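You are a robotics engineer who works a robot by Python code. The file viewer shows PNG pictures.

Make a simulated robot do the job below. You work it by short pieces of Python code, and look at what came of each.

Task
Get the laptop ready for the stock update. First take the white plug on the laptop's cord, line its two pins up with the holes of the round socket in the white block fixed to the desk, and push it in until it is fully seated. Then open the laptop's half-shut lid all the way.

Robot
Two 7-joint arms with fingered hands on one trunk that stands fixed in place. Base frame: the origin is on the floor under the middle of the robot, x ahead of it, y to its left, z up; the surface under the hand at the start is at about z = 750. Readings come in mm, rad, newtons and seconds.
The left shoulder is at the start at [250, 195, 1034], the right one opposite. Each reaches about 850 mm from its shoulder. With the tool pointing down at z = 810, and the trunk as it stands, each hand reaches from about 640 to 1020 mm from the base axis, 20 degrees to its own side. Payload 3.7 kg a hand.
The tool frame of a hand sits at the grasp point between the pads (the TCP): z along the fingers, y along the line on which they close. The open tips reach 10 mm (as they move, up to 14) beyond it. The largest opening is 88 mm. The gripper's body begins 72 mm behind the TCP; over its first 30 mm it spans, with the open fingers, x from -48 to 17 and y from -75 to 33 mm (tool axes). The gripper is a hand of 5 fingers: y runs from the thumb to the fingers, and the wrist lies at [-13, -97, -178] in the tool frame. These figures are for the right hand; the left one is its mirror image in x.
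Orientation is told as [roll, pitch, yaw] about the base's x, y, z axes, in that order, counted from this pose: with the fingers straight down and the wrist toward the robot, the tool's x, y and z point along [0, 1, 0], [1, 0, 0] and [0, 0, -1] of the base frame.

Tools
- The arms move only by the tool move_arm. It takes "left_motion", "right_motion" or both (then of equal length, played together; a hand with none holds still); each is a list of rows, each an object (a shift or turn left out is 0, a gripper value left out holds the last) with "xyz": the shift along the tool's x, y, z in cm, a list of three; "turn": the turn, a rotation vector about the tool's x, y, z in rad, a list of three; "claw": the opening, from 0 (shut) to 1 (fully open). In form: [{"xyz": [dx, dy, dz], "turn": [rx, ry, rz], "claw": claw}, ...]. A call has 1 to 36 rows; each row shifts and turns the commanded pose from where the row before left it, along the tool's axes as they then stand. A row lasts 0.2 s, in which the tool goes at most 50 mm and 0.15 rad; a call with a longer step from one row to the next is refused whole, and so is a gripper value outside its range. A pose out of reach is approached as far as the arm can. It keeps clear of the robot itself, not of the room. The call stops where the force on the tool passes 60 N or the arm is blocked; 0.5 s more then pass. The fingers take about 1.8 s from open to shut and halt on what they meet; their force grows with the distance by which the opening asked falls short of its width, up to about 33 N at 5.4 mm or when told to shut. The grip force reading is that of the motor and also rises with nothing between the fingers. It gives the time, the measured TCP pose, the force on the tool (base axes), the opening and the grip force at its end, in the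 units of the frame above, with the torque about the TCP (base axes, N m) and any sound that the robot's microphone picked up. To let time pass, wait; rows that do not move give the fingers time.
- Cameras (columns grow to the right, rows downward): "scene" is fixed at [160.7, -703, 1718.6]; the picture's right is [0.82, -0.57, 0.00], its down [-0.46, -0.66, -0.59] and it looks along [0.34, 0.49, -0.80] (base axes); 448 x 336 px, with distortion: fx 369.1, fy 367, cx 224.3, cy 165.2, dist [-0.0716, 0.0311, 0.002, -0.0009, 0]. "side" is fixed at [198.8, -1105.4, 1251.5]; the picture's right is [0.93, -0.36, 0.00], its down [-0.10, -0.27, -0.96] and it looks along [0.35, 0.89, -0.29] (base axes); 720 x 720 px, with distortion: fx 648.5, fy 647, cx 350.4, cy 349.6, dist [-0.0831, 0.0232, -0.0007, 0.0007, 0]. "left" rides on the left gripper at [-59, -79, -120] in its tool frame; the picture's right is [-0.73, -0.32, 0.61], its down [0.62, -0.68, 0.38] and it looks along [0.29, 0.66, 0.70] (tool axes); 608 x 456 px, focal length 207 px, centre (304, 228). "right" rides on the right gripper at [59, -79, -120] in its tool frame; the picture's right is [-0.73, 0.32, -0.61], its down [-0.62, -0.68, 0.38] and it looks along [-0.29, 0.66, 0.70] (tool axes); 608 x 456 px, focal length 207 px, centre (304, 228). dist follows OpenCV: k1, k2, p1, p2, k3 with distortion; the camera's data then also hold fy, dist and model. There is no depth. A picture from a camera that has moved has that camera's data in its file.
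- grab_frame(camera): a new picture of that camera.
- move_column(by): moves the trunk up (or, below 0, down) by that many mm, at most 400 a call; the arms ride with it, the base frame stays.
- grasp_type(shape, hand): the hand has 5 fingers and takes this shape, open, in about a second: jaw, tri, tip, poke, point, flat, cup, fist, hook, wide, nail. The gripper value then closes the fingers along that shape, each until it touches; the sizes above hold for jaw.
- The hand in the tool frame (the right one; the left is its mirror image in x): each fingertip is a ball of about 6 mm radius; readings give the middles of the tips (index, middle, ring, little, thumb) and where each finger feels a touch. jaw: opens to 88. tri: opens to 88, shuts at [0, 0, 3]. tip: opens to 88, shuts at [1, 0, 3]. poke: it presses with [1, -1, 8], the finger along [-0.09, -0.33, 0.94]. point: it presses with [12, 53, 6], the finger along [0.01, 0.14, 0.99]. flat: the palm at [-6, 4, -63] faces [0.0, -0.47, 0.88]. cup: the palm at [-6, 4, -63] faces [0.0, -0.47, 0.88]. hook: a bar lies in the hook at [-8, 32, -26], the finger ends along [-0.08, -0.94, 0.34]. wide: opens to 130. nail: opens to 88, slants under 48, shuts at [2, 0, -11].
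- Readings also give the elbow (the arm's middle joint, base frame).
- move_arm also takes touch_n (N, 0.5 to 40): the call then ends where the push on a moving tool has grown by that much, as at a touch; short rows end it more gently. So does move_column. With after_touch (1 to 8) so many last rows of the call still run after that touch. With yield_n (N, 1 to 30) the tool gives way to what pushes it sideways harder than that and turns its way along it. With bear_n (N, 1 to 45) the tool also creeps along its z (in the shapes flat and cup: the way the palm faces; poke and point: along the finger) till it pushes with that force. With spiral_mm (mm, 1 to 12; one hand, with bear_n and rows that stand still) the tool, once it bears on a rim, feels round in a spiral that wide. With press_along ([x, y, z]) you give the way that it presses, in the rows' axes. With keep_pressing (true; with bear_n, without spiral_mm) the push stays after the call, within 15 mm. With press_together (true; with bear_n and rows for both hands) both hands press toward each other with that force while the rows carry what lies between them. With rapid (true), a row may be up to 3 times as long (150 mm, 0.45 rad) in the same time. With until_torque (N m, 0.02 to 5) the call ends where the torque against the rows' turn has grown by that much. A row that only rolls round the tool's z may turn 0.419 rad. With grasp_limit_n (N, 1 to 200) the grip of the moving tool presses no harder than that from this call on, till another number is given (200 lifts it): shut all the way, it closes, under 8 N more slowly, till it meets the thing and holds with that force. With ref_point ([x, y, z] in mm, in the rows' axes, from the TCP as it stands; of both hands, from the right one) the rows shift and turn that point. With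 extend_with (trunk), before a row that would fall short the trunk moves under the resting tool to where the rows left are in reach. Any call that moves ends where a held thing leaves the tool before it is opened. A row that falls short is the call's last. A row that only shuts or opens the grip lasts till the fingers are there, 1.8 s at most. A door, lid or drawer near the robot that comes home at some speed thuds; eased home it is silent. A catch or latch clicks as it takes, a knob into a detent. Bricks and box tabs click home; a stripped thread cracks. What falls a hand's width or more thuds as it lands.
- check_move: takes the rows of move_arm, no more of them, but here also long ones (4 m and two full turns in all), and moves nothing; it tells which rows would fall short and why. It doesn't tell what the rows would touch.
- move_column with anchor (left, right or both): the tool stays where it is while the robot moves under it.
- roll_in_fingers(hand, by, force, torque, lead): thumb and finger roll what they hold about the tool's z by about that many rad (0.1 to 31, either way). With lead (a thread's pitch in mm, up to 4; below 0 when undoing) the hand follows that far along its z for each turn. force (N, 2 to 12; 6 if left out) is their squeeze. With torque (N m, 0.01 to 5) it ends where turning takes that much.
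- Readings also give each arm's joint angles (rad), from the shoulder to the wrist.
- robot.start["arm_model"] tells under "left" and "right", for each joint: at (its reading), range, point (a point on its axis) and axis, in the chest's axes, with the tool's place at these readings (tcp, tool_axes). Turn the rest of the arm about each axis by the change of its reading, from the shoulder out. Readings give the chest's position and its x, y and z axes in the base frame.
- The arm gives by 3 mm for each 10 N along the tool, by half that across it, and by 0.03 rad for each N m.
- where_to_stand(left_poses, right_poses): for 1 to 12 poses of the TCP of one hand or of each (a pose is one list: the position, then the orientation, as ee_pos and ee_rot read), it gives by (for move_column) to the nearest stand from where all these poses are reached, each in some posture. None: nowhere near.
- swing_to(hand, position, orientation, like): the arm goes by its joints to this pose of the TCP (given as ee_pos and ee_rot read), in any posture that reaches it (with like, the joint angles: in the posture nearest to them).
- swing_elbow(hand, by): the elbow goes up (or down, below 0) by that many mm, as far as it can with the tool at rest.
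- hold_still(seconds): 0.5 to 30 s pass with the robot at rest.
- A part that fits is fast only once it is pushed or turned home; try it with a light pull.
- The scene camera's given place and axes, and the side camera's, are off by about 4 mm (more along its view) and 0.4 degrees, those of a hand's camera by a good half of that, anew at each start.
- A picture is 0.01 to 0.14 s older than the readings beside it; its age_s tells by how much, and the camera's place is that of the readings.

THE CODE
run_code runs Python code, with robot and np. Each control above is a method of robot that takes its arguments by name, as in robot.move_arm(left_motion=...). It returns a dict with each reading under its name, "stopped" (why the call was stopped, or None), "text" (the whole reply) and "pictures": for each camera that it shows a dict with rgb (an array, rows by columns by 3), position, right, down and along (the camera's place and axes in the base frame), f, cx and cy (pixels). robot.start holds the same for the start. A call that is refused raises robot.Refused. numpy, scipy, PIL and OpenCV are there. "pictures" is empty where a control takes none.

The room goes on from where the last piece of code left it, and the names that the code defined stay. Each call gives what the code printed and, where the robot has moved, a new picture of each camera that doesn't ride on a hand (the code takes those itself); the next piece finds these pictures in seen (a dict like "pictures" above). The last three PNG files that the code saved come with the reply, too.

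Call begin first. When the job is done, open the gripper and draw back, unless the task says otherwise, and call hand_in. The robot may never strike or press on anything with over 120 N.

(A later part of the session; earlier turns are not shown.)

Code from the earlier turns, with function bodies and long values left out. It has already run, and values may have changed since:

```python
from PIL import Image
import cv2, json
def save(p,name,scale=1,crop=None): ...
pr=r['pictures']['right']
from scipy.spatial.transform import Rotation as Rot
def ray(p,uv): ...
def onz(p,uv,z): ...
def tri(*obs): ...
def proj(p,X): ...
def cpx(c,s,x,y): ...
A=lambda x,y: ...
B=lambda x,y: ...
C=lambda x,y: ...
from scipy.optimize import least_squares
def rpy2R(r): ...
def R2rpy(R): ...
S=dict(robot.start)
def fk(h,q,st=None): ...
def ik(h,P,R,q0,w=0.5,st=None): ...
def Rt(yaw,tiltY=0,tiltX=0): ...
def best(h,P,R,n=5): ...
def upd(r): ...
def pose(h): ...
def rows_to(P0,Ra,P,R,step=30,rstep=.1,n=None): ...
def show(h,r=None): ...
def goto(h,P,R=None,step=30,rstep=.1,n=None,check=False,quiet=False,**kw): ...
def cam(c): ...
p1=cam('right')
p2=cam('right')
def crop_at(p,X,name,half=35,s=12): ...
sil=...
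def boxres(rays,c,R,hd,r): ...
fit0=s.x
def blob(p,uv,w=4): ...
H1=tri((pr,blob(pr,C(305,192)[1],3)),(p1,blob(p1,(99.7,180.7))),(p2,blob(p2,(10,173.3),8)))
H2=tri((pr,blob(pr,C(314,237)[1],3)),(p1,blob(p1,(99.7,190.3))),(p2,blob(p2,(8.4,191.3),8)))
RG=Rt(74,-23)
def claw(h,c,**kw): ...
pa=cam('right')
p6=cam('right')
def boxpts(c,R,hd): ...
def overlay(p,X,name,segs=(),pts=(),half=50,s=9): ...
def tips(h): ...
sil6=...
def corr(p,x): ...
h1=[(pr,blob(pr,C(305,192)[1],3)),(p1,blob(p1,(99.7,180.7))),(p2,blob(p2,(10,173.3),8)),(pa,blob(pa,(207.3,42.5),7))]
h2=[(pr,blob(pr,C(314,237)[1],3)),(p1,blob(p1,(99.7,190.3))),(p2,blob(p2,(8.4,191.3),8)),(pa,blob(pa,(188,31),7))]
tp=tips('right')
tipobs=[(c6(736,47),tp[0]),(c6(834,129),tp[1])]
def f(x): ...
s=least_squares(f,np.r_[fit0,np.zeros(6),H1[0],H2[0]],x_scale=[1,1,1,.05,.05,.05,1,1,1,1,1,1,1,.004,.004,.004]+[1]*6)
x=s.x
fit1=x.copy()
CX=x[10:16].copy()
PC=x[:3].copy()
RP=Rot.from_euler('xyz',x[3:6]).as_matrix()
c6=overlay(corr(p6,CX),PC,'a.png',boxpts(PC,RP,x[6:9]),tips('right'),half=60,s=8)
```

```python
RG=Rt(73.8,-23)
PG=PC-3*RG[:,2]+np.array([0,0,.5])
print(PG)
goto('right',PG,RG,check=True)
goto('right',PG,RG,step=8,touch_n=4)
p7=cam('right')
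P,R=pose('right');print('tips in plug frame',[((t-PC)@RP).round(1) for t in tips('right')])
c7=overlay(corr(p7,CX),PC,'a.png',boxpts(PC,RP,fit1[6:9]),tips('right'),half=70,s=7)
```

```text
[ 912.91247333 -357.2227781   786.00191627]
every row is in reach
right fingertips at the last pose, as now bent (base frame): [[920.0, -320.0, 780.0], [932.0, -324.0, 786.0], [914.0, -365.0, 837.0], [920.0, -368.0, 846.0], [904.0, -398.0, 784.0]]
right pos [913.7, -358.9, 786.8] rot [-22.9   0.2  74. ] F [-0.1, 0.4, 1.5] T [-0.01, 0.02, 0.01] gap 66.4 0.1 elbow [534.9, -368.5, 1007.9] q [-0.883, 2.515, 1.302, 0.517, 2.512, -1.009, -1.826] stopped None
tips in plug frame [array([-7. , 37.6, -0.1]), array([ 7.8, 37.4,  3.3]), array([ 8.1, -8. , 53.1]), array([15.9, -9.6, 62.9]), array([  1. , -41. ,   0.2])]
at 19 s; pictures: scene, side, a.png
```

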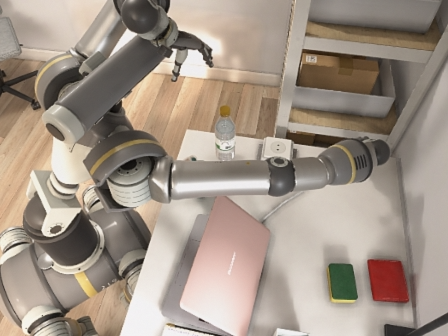

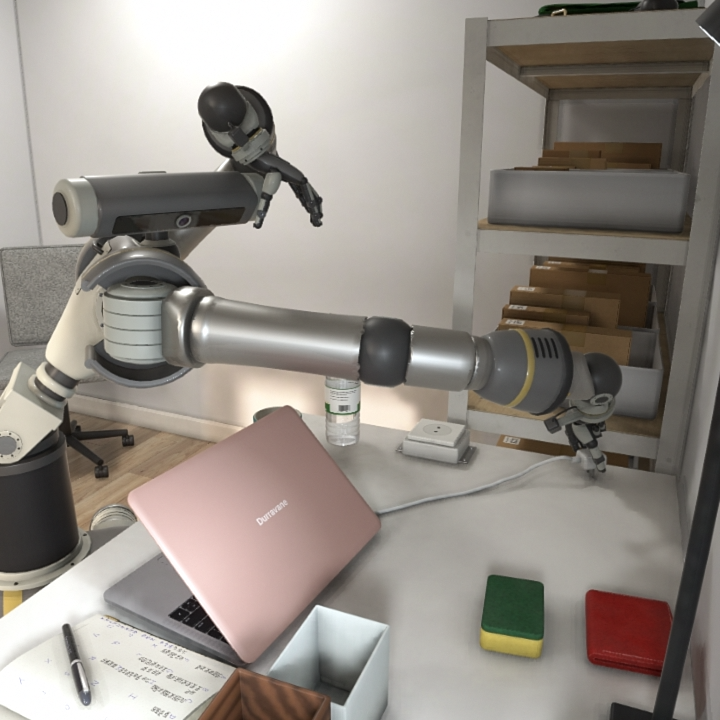

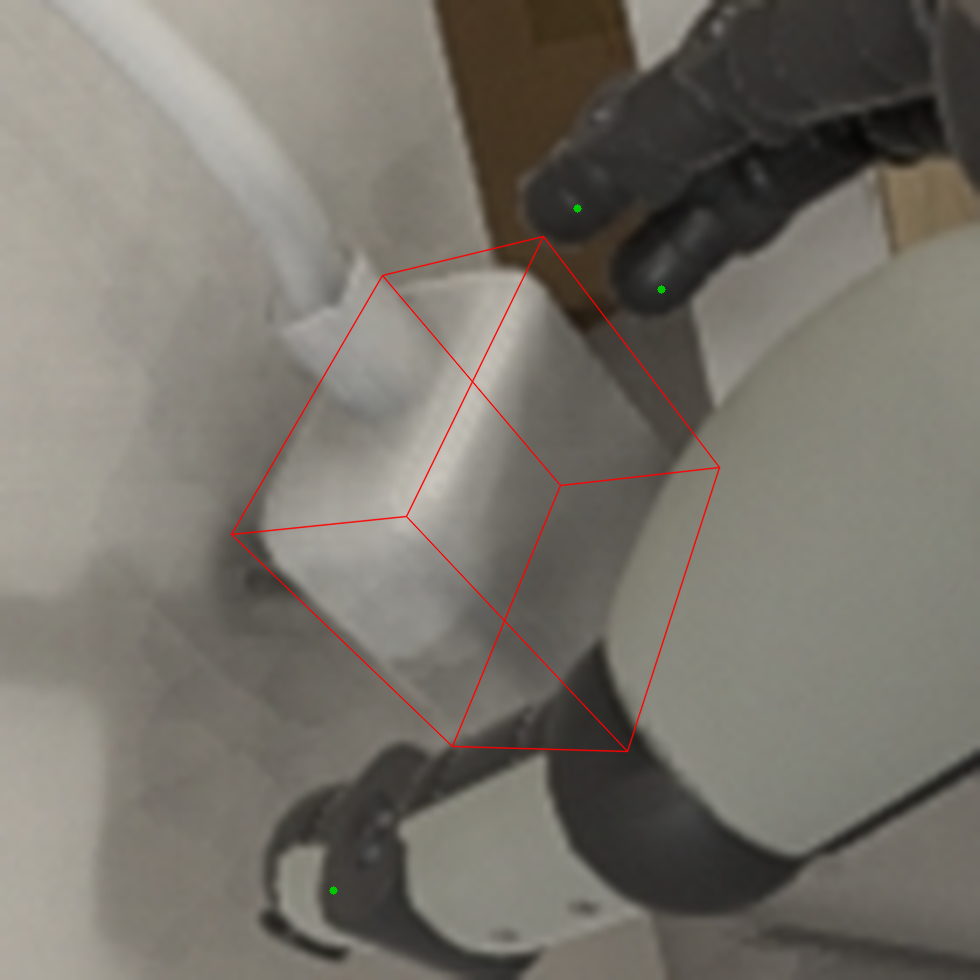

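```python
goto('right',PG+np.array([0,0,-.7]),RG,step=8)
claw('right',.52)
r=upd(robot.move_arm(right_motion=[{'claw':c} for c in (.48,.44,.40,.36,.32,.28,.2)]+[{'claw':0},{},{}]))
print(r['text'])
p8=cam('right')
print('tips in plug frame',[((t-PC)@RP).round(1) for t in tips('right')])
c8=overlay(corr(p8,CX),PC,'a.png',boxpts(PC,RP,fit1[6:9]),tips('right'),half=70,s=7)
```

```text
right pos [912.8, -357.6, 784.6] rot [-22.9   0.4  73.4] F [-0.8, 0.0, 0.5] T [-0.04, 0.01, -0.01] gap 66.4 0.1 elbow [534.9, -367.9, 1006.7] q [-0.881, 2.508, 1.299, 0.531, 2.51, -0.995, -1.813] stopped None
0.52 45.3 0.0 [[7.2, 29.2, 3.4], [-6.8, 28.8, 3.1], [-20.7, -6.2, -45.2], [-30.9, -7.7, -52.5], [-0.2, -29.4, 3.3]] None
t: 23.5
left_ee_pos: [492.9, -79.4, 1149.2]
left_ee_rot: [-0.004, 0.002, -0.002]
left_ft_force: [-0.5, 0.6, -0.8]
left_mean force: [-0.05, -0.12, 0.16]
left_wrist_torque: [-0.02, -0.02, -0.02]
left_finger_gap: 87.7
left_finger_force: 0.0
left_shape: jaw
left_fingertips: [[-4.9, 48.4, 1.5], [9.6, 49.8, 2.6], [23.1, 50.3, 0.6], [36.1, 48.5, -16.0], [-0.3, -49.4, 1.3]]
left_joint angles: [2.958, 0.12, -1.101, 1.911, 1.728, -2.009, 1.826]
left_elbow: [510.3, 204.4, 1243.0]
right_ee_pos: [912.8, -357.6, 784.3]
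right_ee_rot: [-0.399, 0.007, 1.283]
right_ft_force: [0.1, -0.4, 0.8]
right_mean force: [0.08, 0.18, 0.19]
right_wrist_torque: [-0.02, -0.01, 0.0]
right_finger_gap: 27.7
right_finger_force: 33.0
right_shape: tri
right_fingertips: [[7.6, 22.5, 3.3], [-9.0, 23.3, 3.5], [-21.1, -6.0, -54.0], [-30.4, -6.1, -57.9], [-0.1, -20.0, 2.4]]
right_touch: [[6.8, 20.9, 2.0], [-7.4, 20.0, 3.1], -, -, [0.1, -15.4, 1.4]]
right_joint angles: [-0.883, 2.51, 1.3, 0.529, 2.51, -0.995, -1.815]
right_elbow: [532.5, -368.3, 1008.3]
right joints allow a turn about the tool's z of: [1.047, 0.0]
trunk travel left (down, up): [-64.0, 351.0]
chest position: [233.8, -0.0, 1046.5]
chest axes: [[0.7306, 0.0, -0.6828], [0.0, 1.0, 0.0], [0.6828, 0.0, 0.7306]]
tips in plug frame [array([-7.3, 22.1, -3.5]), array([ 8.7, 22.8,  0.9]), array([ 4.5, -6.7, 59.4]), array([12.4, -6.9, 65.7]), array([ -0.3, -20.4,  -0.7])]
at 24 s; pictures: scene, side, a.png
```

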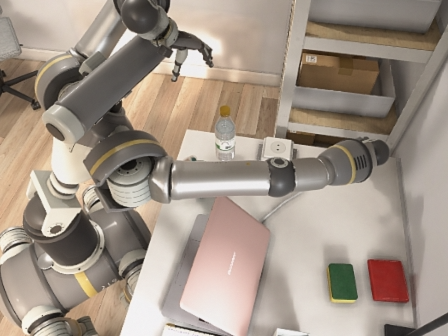

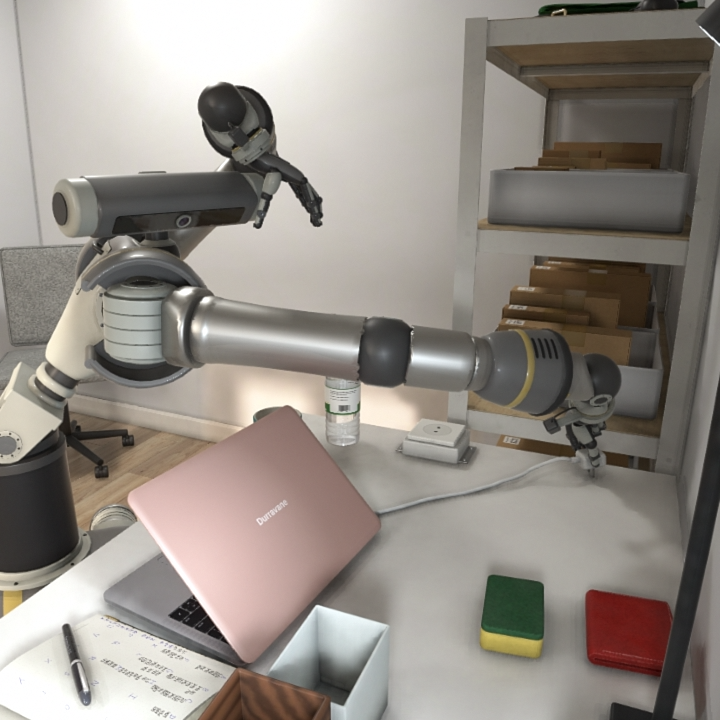

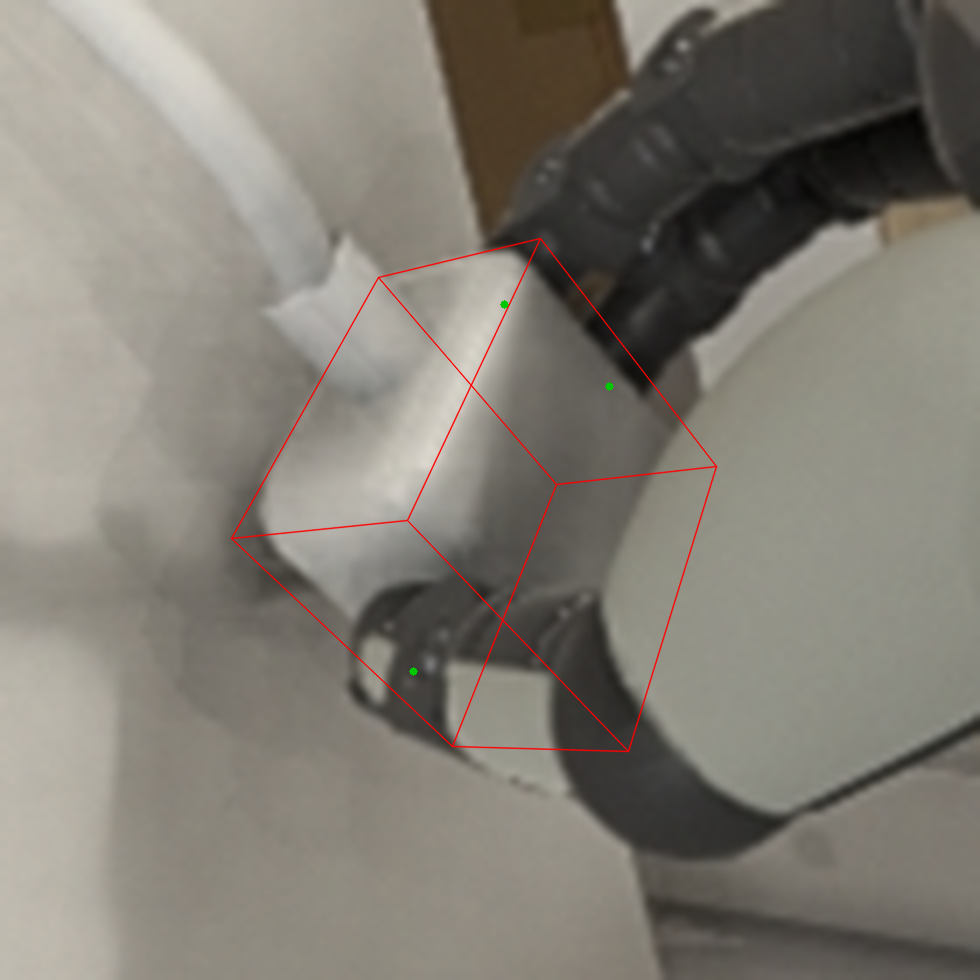

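```python
P,R=pose('right')
RTP=R.T@RP; TP=R.T@(PC+2*RP[:,1]-P)   # plug in tool frame
print(TP,RTP.round(3))
goto('right',P+np.array([-12,3,40]),R,step=8)
def tool_for(c,Rp):
    R=Rp@RTP.T;return np.array(c,float)-R@TP,R
def Rz(d): return Rot.from_euler('z',d,degrees=True).as_matrix()
Pt,Rt_=tool_for([830,-300,840],Rz(-30))
goto('right',Pt,Rt_,step=15,rstep=.05)
p9=cam('right');s9=cam('side')
def plug_pose():
    P,R=pose('right');return P+R@TP,R@RTP
HD=fit1[6:9]
def plugsegs(c,R): return boxpts(c,R,HD)+[(c+R@[0,sy*9.5,-HD[2]],c+R@[0,sy*9.5,-HD[2]-19]) for sy in(-1,1)]
c,Rp=plug_pose()
c9=overlay(corr(p9,CX),c,'a.png',plugsegs(c,Rp),half=70,s=7)
cs9=overlay(s9,c,'b.png',half=35,s=14)
cs9=overlay(s9,c,'c.png',plugsegs(c,Rp),half=35,s=14)
```

```text
[-0.46478862  2.41042157  1.89619324] [[-0.962  0.006 -0.273]
 [ 0.005  1.     0.004]
 [ 0.273  0.003 -0.962]]
right pos [900.8, -353.4, 824.5] rot [-22.9   0.4  73.4] F [0.7, 1.0, -1.1] T [0.0, 0.01, -0.03] gap 27.3 32.9 elbow [517.6, -398.4, 1040.7] q [-0.771, 2.403, 1.255, 0.754, 2.449, -0.953, -1.686] stopped None
right pos [827.2, -301.5, 840.9] rot [-16.   -0.2  60. ] F [0.3, 0.4, -0.3] T [0.02, -0.01, -0.04] gap 27.3 32.5 elbow [457.6, -447.2, 1095.7] q [-0.452, 2.21, 0.93, 1.41, 2.211, -0.637, -0.993] stopped None
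at 27 s; pictures: scene, side, a.png, b.png, c.png
```

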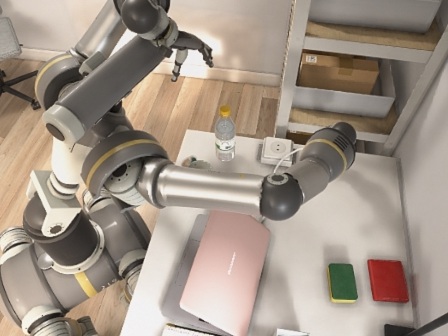

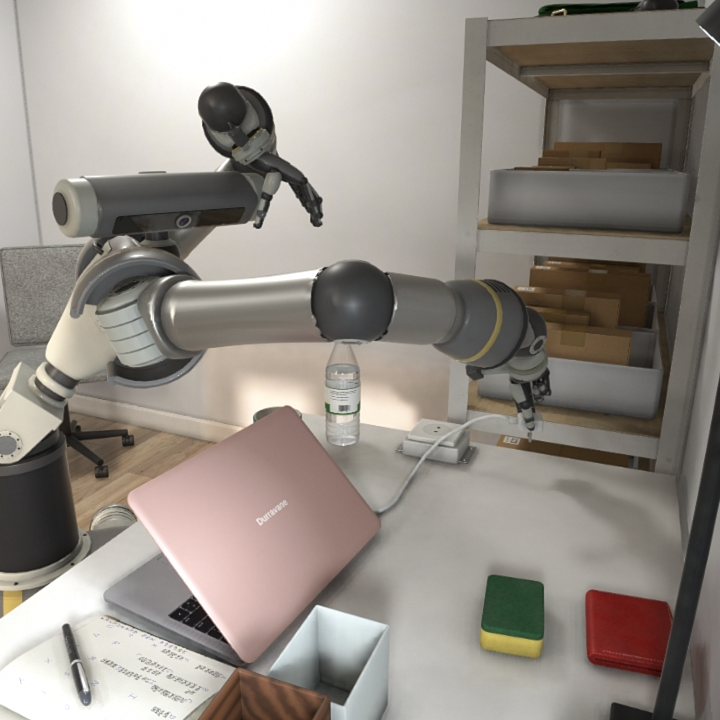

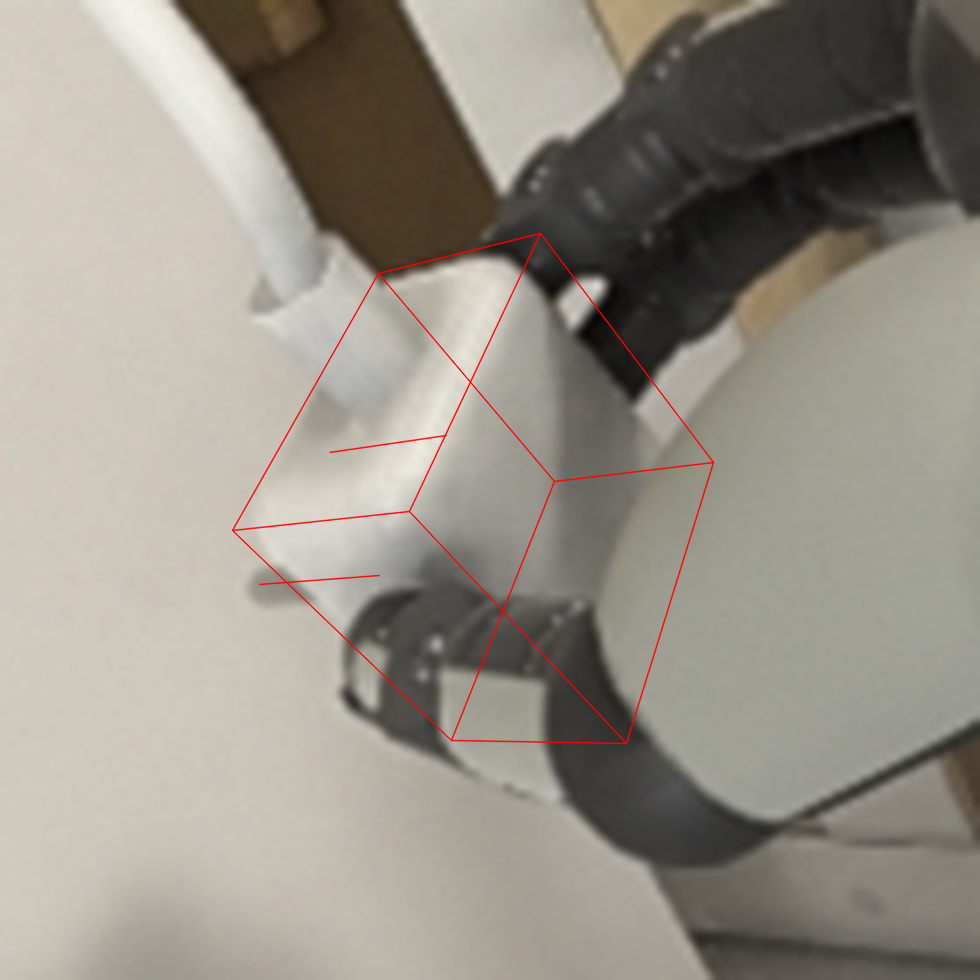

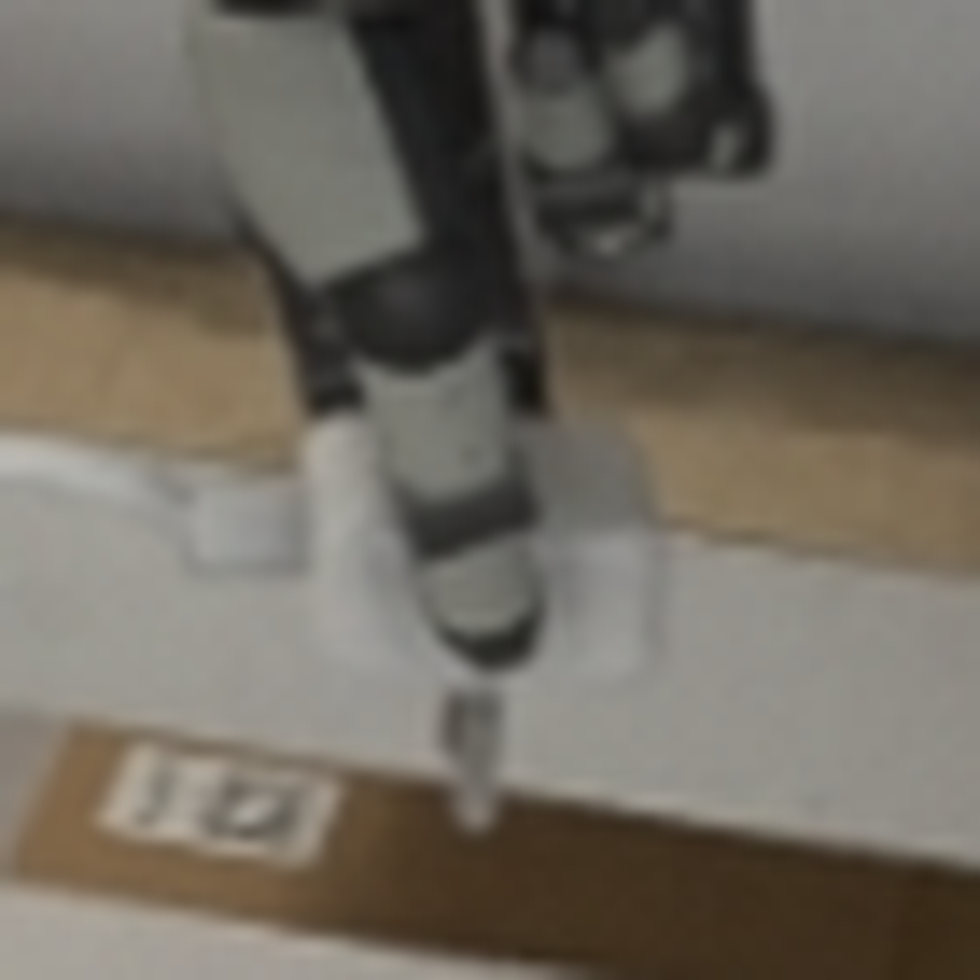

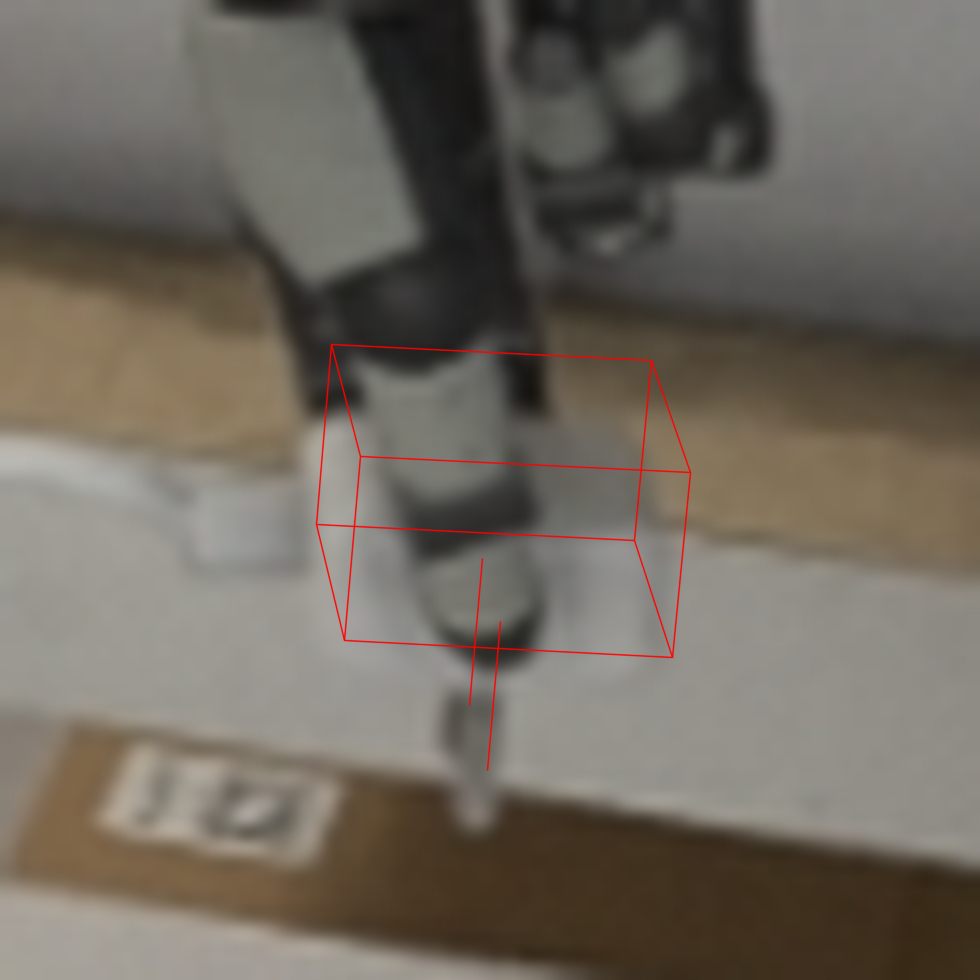

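```python
HC=(fit1[16:19]+fit1[19:22])/2;print(HC)
Pt,Rt_=tool_for([770,-225,845],Rz(-44.8))
goto('right',Pt,Rt_,step=12,rstep=.05)
p10=cam('right');l10=cam('left')
save(p10,'a.png',2);save(l10,'b.png',2)
```

```text
[ 727.60411028 -175.42154947  787.07727341]
right pos [769.1, -227.4, 848.9] rot [-15.9  -0.3  45. ] F [-0.1, -0.1, 0.2] T [0.03, 0.02, 0.02] gap 27.2 33.2 elbow [455.1, -406.8, 1192.5] q [-0.044, 2.416, 0.442, 1.862, 1.538, -0.295, 0.213] stopped None
at 30 s; pictures: scene, side, a.png, b.png
```

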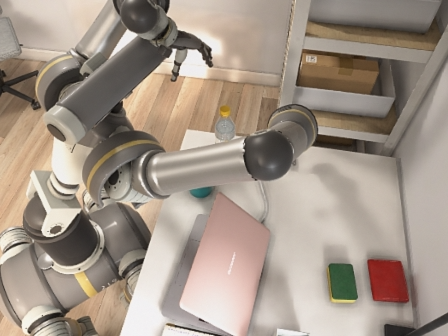

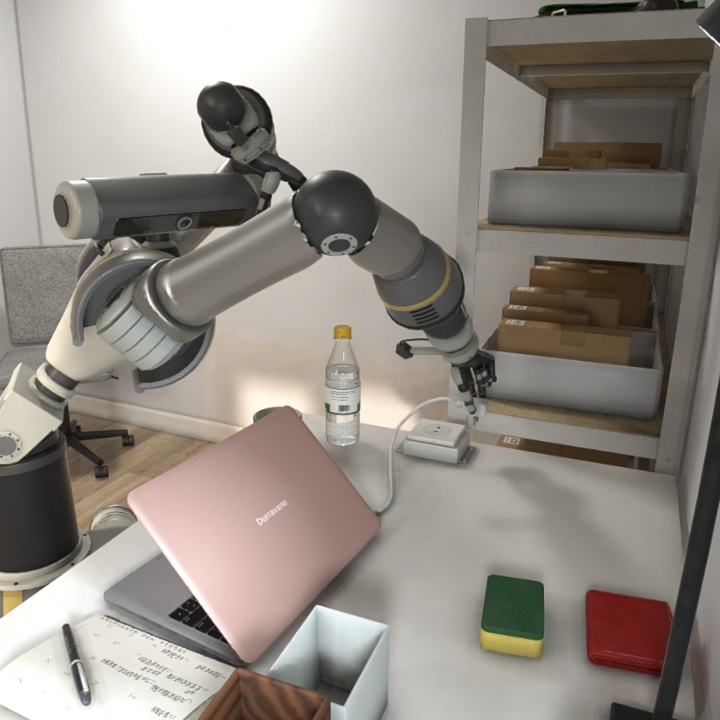

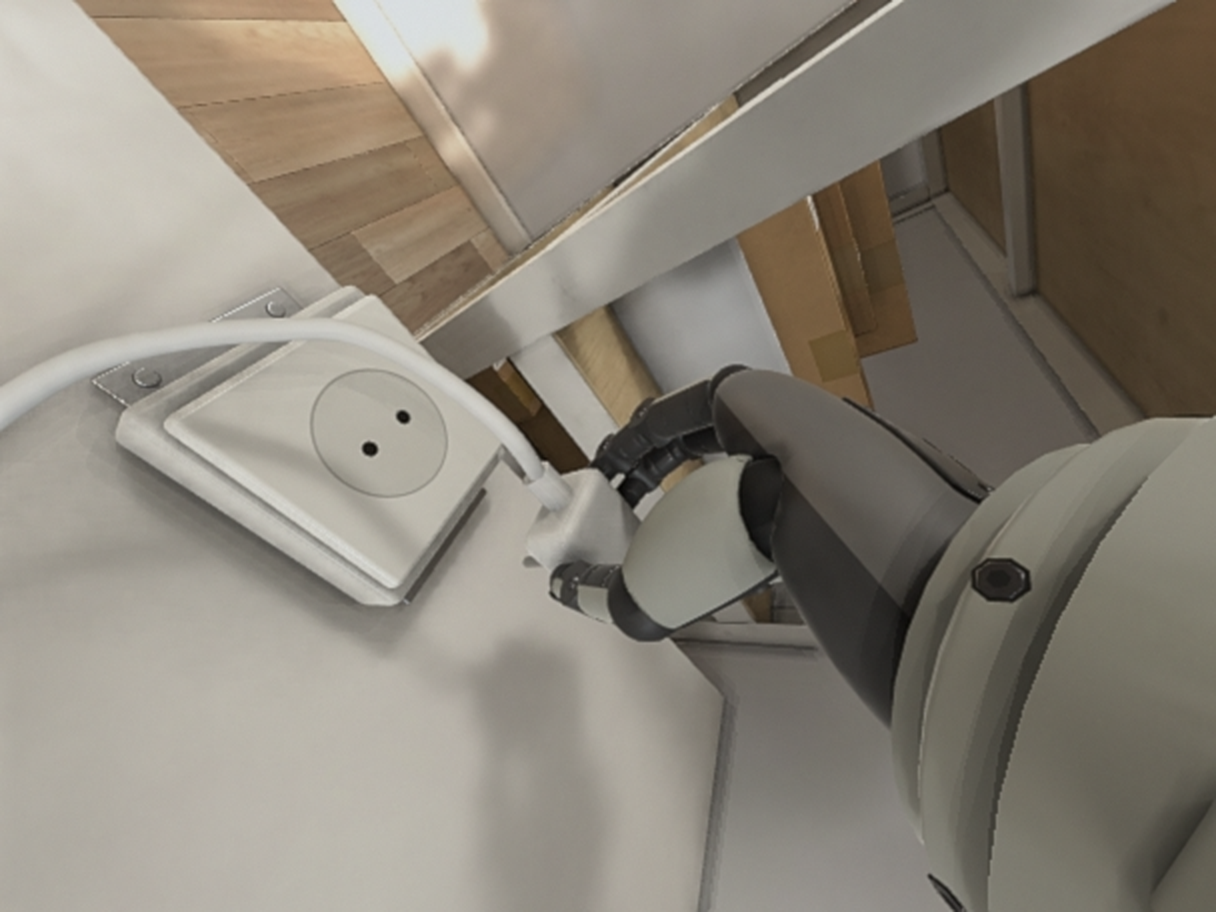

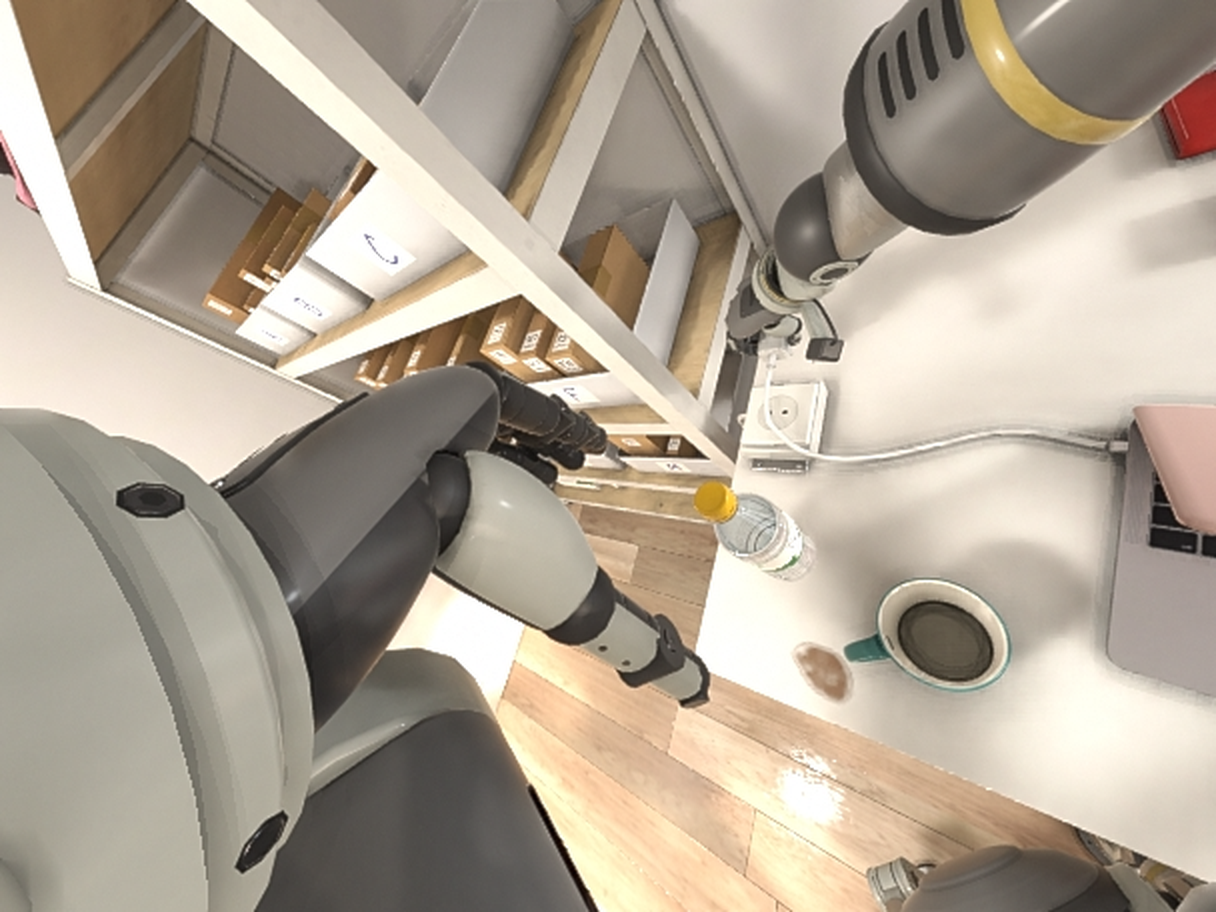

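```python
Pt,Rt_=tool_for([745,-193,836],Rz(-44.8))
goto('right',Pt,Rt_,step=10,rstep=.05);p11=cam('right')
Pt,Rt_=tool_for([HC[0],HC[1],834],Rz(-44.8))
goto('right',Pt,Rt_,step=10,rstep=.05);print(Pt)
p12=cam('right');l12=cam('left');s12=cam('side')
c,Rp=plug_pose();print(c,Rot.from_matrix(Rp).as_euler('xyz',degrees=True))
HO=[fit1[16:19],fit1[19:22]]
c12=overlay(corr(p12,CX),c+[0,0,-15],'a.png',(),HO,half=60,s=9)
cs12=overlay(s12,c+[0,0,-15],'b.png',half=35,s=14)
save(l12,'c.png',2)
```

```text
right pos [743.2, -193.8, 835.2] rot [-15.9  -0.3  44.9] F [0.8, 0.5, -1.9] T [0.0, -0.03, -0.02] gap 27.2 32.6 elbow [457.0, -417.5, 1169.5] q [-0.138, 2.358, 0.583, 1.984, 1.157, -0.431, 0.569] stopped None
right pos [725.3, -175.9, 836.6] rot [-16.   -0.3  44.9] F [-0.7, 0.4, -0.6] T [-0.02, -0.01, -0.02] gap 26.9 33.5 elbow [455.4, -419.8, 1168.8] q [-0.148, 2.344, 0.628, 2.063, 1.059, -0.503, 0.679] stopped None
[ 725.21075116 -176.44615608  835.68633413]
[ 727.69923844 -174.87936385  834.91962322] [  0.08924272  -0.1286367  -44.87577251]
at 32 s; pictures: scene, side, a.png, b.png, c.png
```

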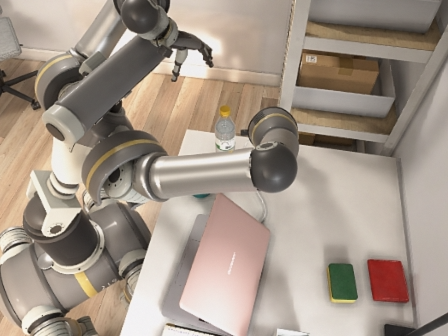

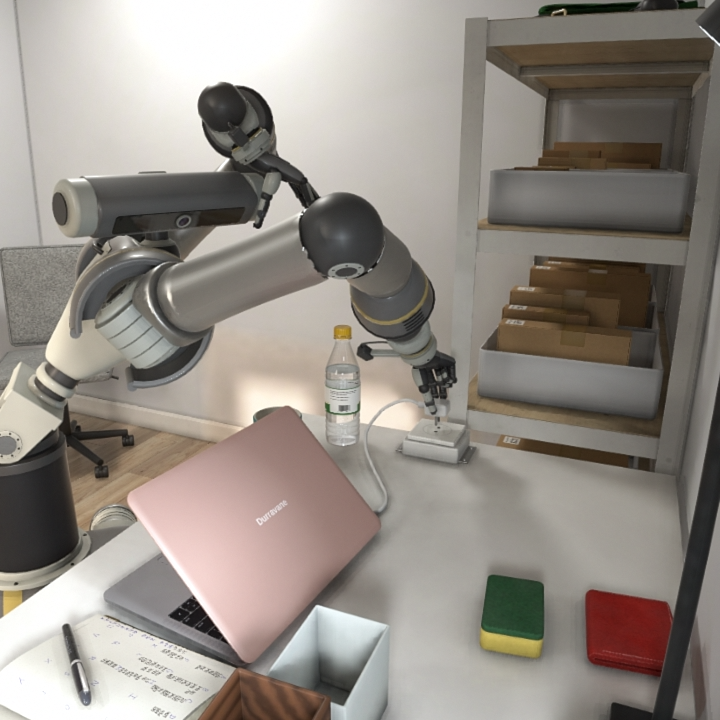

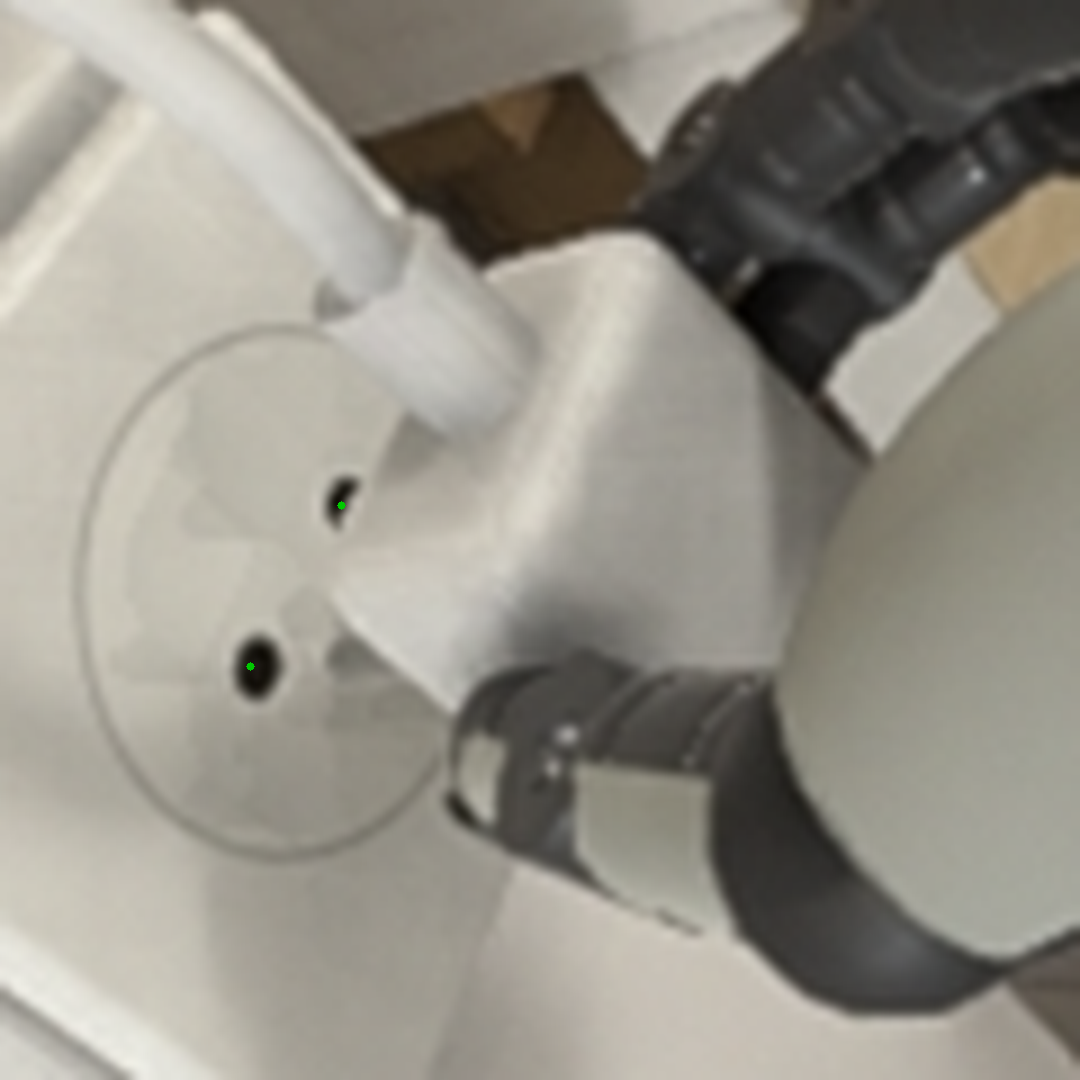

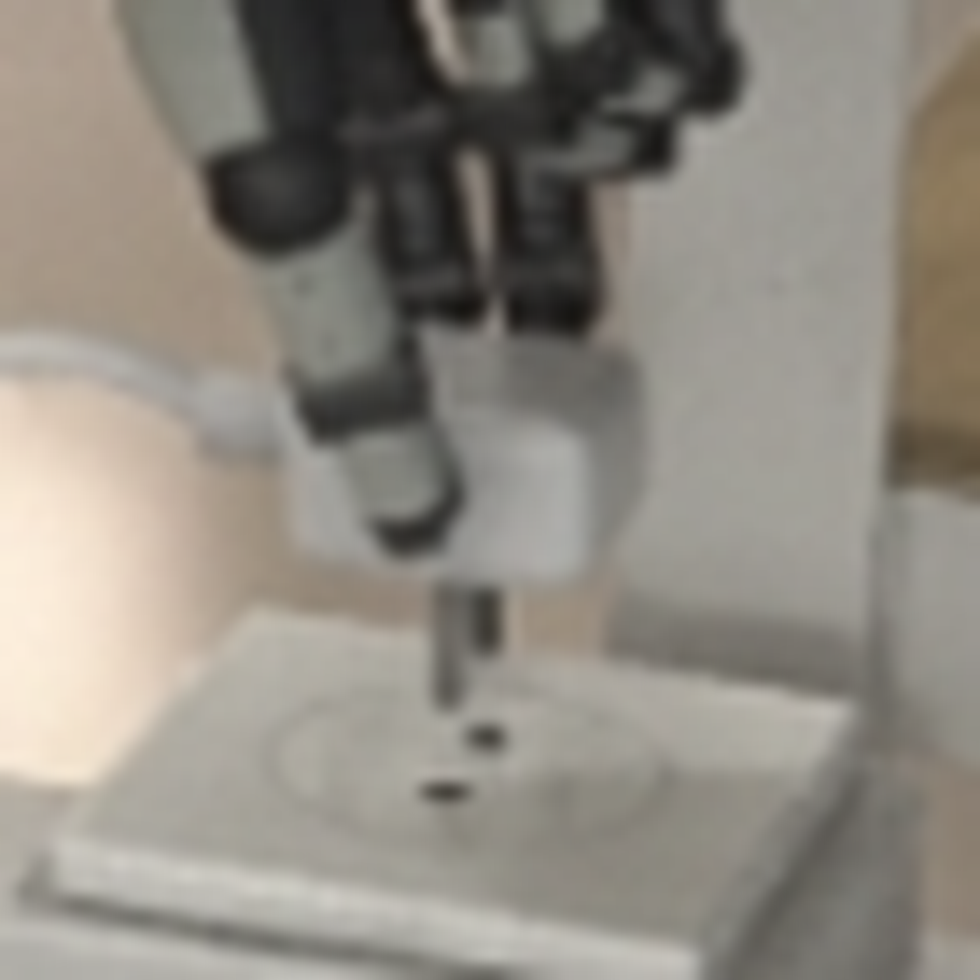

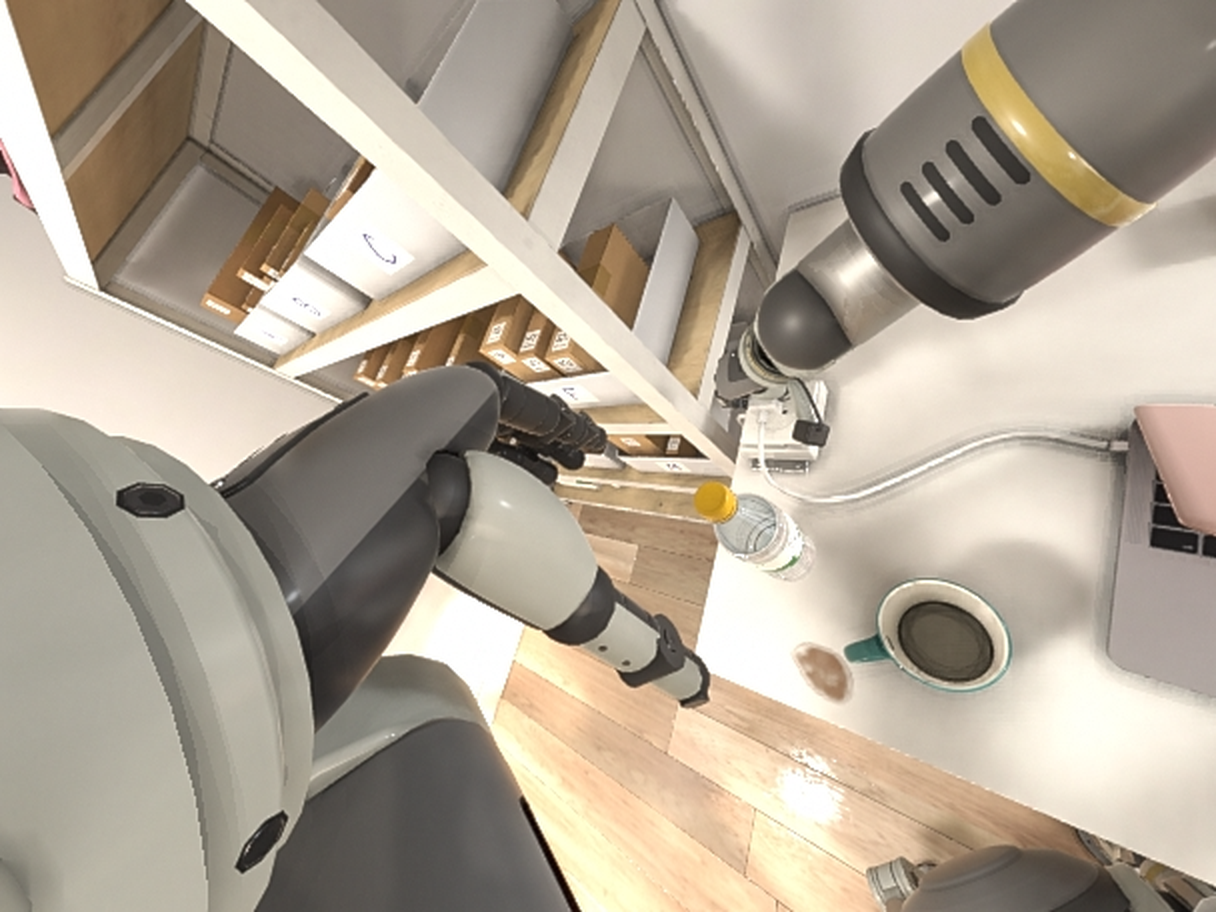

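```python
sil12=[c12(*a) for a in [(332,590),(352,622),(440,700),(345,540),(372,470),(400,420),(490,268),(610,232),(655,238),(760,345),(865,460)]]
h1b=h1+[(p10,blob(p10,(201.2,208),5))];h2b=h2+[(p10,blob(p10,(184.7,224.3),5)),(p12,blob(p12,c12(257,666)[1],5))]
for X,L in zip(HO,(h1b,h2b)):
    uv=proj(corr(p11,CX),X)[0];b=blob(p11,uv,5);print(uv,b);L.append((p11,b))
print(tri(*[(corr(p,CX),uv) for p,uv in h1b[2:]]),tri(*[(corr(p,CX),uv) for p,uv in h2b[2:]]))
HA=tri(*[(corr(p,CX),uv) for p,uv in h1b[2:]])[0];HB=tri(*[(corr(p,CX),uv) for p,uv in h2b[2:]])[0]
print('hole yaw',np.degrees(np.arctan2(*(HA-HB)[[1,0]])))
q12=corr(p12,CX);rays=[ray(q12,uv) for p,uv in sil12]
c0,Rp0=plug_pose()
def f(x):
    c=c0+x[:3];R=Rp0@Rot.from_rotvec(x[3:6]).as_matrix();L=x[6]
    r=list(boxres(rays,c,R,HD,fit1[9])/.4)
    pn=c+R@[0,-9.5,-HD[2]-L+2];pf=c+R@[0,9.5,-HD[2]-L+2]
    r+=list((proj(q12,pn)[0]-c12(345,660)[1])/.7)
    off=np.array(cs12(444,791)[1])-proj(s12,HB)[0]+np.array(cs12(485,739)[1])-proj(s12,HA)[0];off/=2
    r+=list((proj(s12,pn)[0]+off-cs12(448,695)[1])/.4)+list((proj(s12,pf)[0]+off-cs12(484,640)[1])/.4)
    r+=list(boxres([ray(s12,np.array(cs12(*a)[1])-off) for a in [(645,400),(640,480),(610,545),(570,585),(500,582),(330,560),(292,520),(600,342),(480,335),(288,440)]],c,R,HD,fit1[9])/1.)
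    r+=list(x[:3]/3)+list(x[3:6]/.1)+[(L-19)/2]
    return np.array(r)
s=least_squares(f,np.r_[np.zeros(6),19],x_scale=[1,1,1,.05,.05,.05,1])
print(s.x[:3].round(1),np.degrees(s.x[3:6]).round(1),s.x[6],s.fun.round(1))
c=c0+s.x[:3];Rp=Rp0@Rot.from_rotvec(s.x[3:6]).as_matrix();LP=s.x[6]
for sy,H in((1,HA),(-1,HB)): print('pin-hole',(c+Rp@[0,sy*9.5,-HD[2]-LP]-H).round(1))
overlay(q12,c0+[0,0,-15],'a.png',plugsegs(c,Rp),[HA,HB],half=60,s=9)
fit12=(c.copy(),Rp.copy())
```

```text
[243.88993552 245.94104305] (np.float64(244.71729314603272), np.float64(245.90226535967886))
[231.51252465 263.92282979] (np.float64(232.4826248516231), np.float64(263.9947530492525))
(array([ 734.7, -168.8,  787.8]), [0.3, 0.7, 1.0, 0.1]) (array([ 721.3, -182.4,  787.8]), [0.2, 0.6, 1.0, 0.1, 0.1])
hole yaw 45.42440541936127
[-1.   1.2 -5.3] [-0.6 -3.2  2.8] 19.41618888110728 [ 0.5  0.5  1.5 -0.6  0.8  0.2  0.8  0.5  0.4  0.7  0.7  1.  -0.5 -0.2
  0.3 -0.3  0.5  1.7  1.   1.3  0.4 -0.2 -1.2 -0.1 -0.1 -0.4  0.2 -0.3
  0.4 -1.8 -0.1 -0.6  0.5  0.2]
pin-hole [-0.6  0.7 10.8]
pin-hole [ 0.1  0.2 11. ]
at 32 s; pictures: a.png
```

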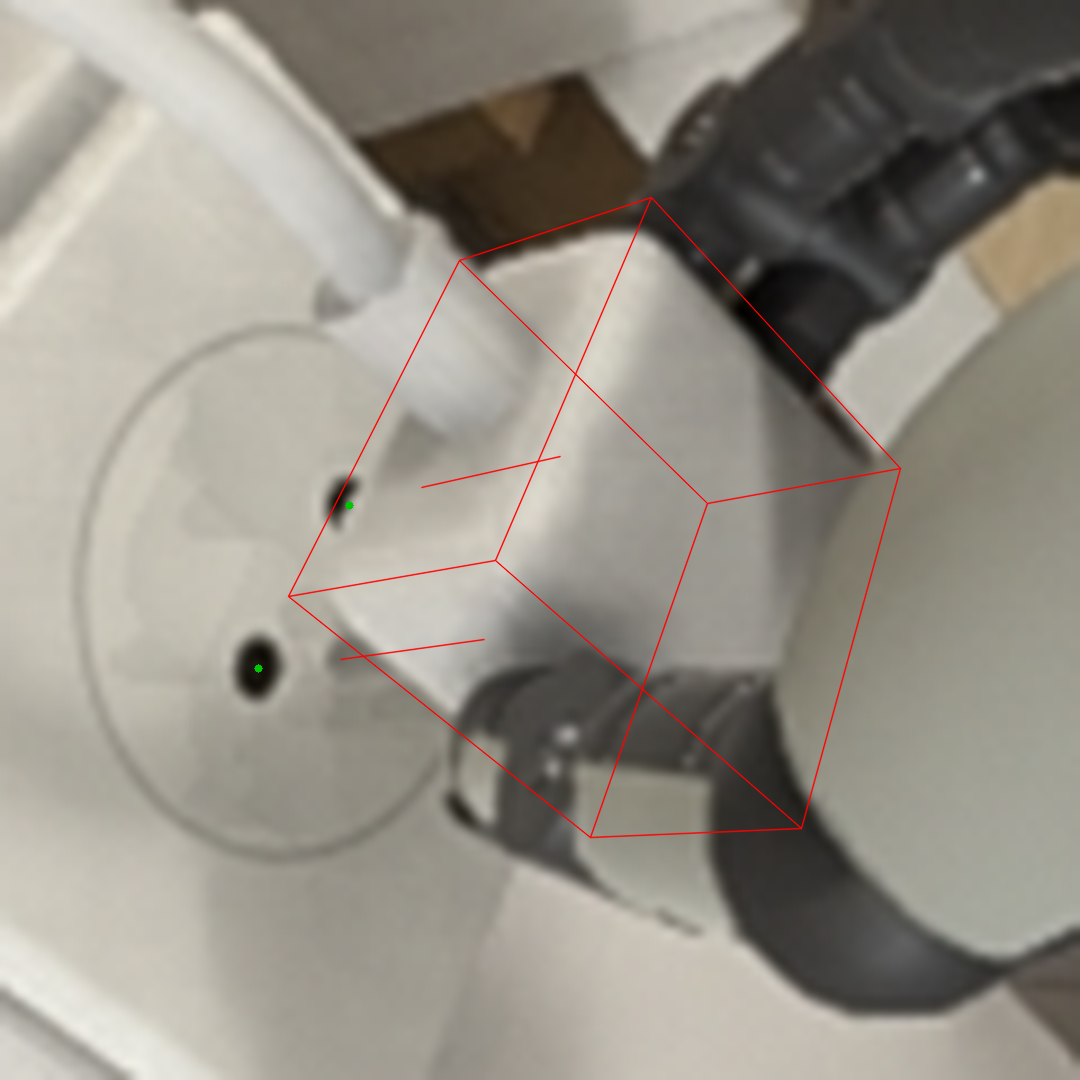

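```python
P,R=pose('right');c,Rp=fit12
Rp=Rp@Rot.from_euler('z',-.5,degrees=True).as_matrix()
TP=R.T@(c-P);RTP=R.T@Rp
HC=(HA+HB)/2
Pt,Rt_=tool_for(HC+[0,0,HD[2]+LP+5],Rz(-44.6))
print(Pt,np.degrees(R2rpy(Rt_)))
goto('right',Pt,Rt_,n=4,touch_n=3)
def look():
    global pp,ss,cp,cs
    pp=corr(cam('right'),CX);ss=cam('side')
    c,Rp=plug_pose();print('tip-hole',(c+Rp@[0,0,-HD[2]-LP]-HC).round(1),Rot.from_matrix(Rp).as_euler('xyz',degrees=True).round(1))
    cp=overlay(pp,HC+[0,0,15],'a.png',half=45,s=11)
    cs=overlay(ss,HC+[0,0,15],'b.png',half=25,s=20)
look()
```

```text
[ 726.78414239 -178.10318823  830.67975566] [-12.66653617  -0.7638472   42.82457184]
right pos [726.1, -177.2, 832.1] rot [-12.6  -0.9  42.8] F [0.7, 0.7, -0.5] T [0.02, -0.01, -0.01] gap 27.1 32.9 elbow [455.8, -422.2, 1164.0] q [-0.159, 2.342, 0.618, 2.035, 1.122, -0.466, 0.67] stopped None
tip-hole [-0.7  1.   6.4] [  0.1   0.1 -44.6]
at 34 s; pictures: scene, side, a.png, b.png
```

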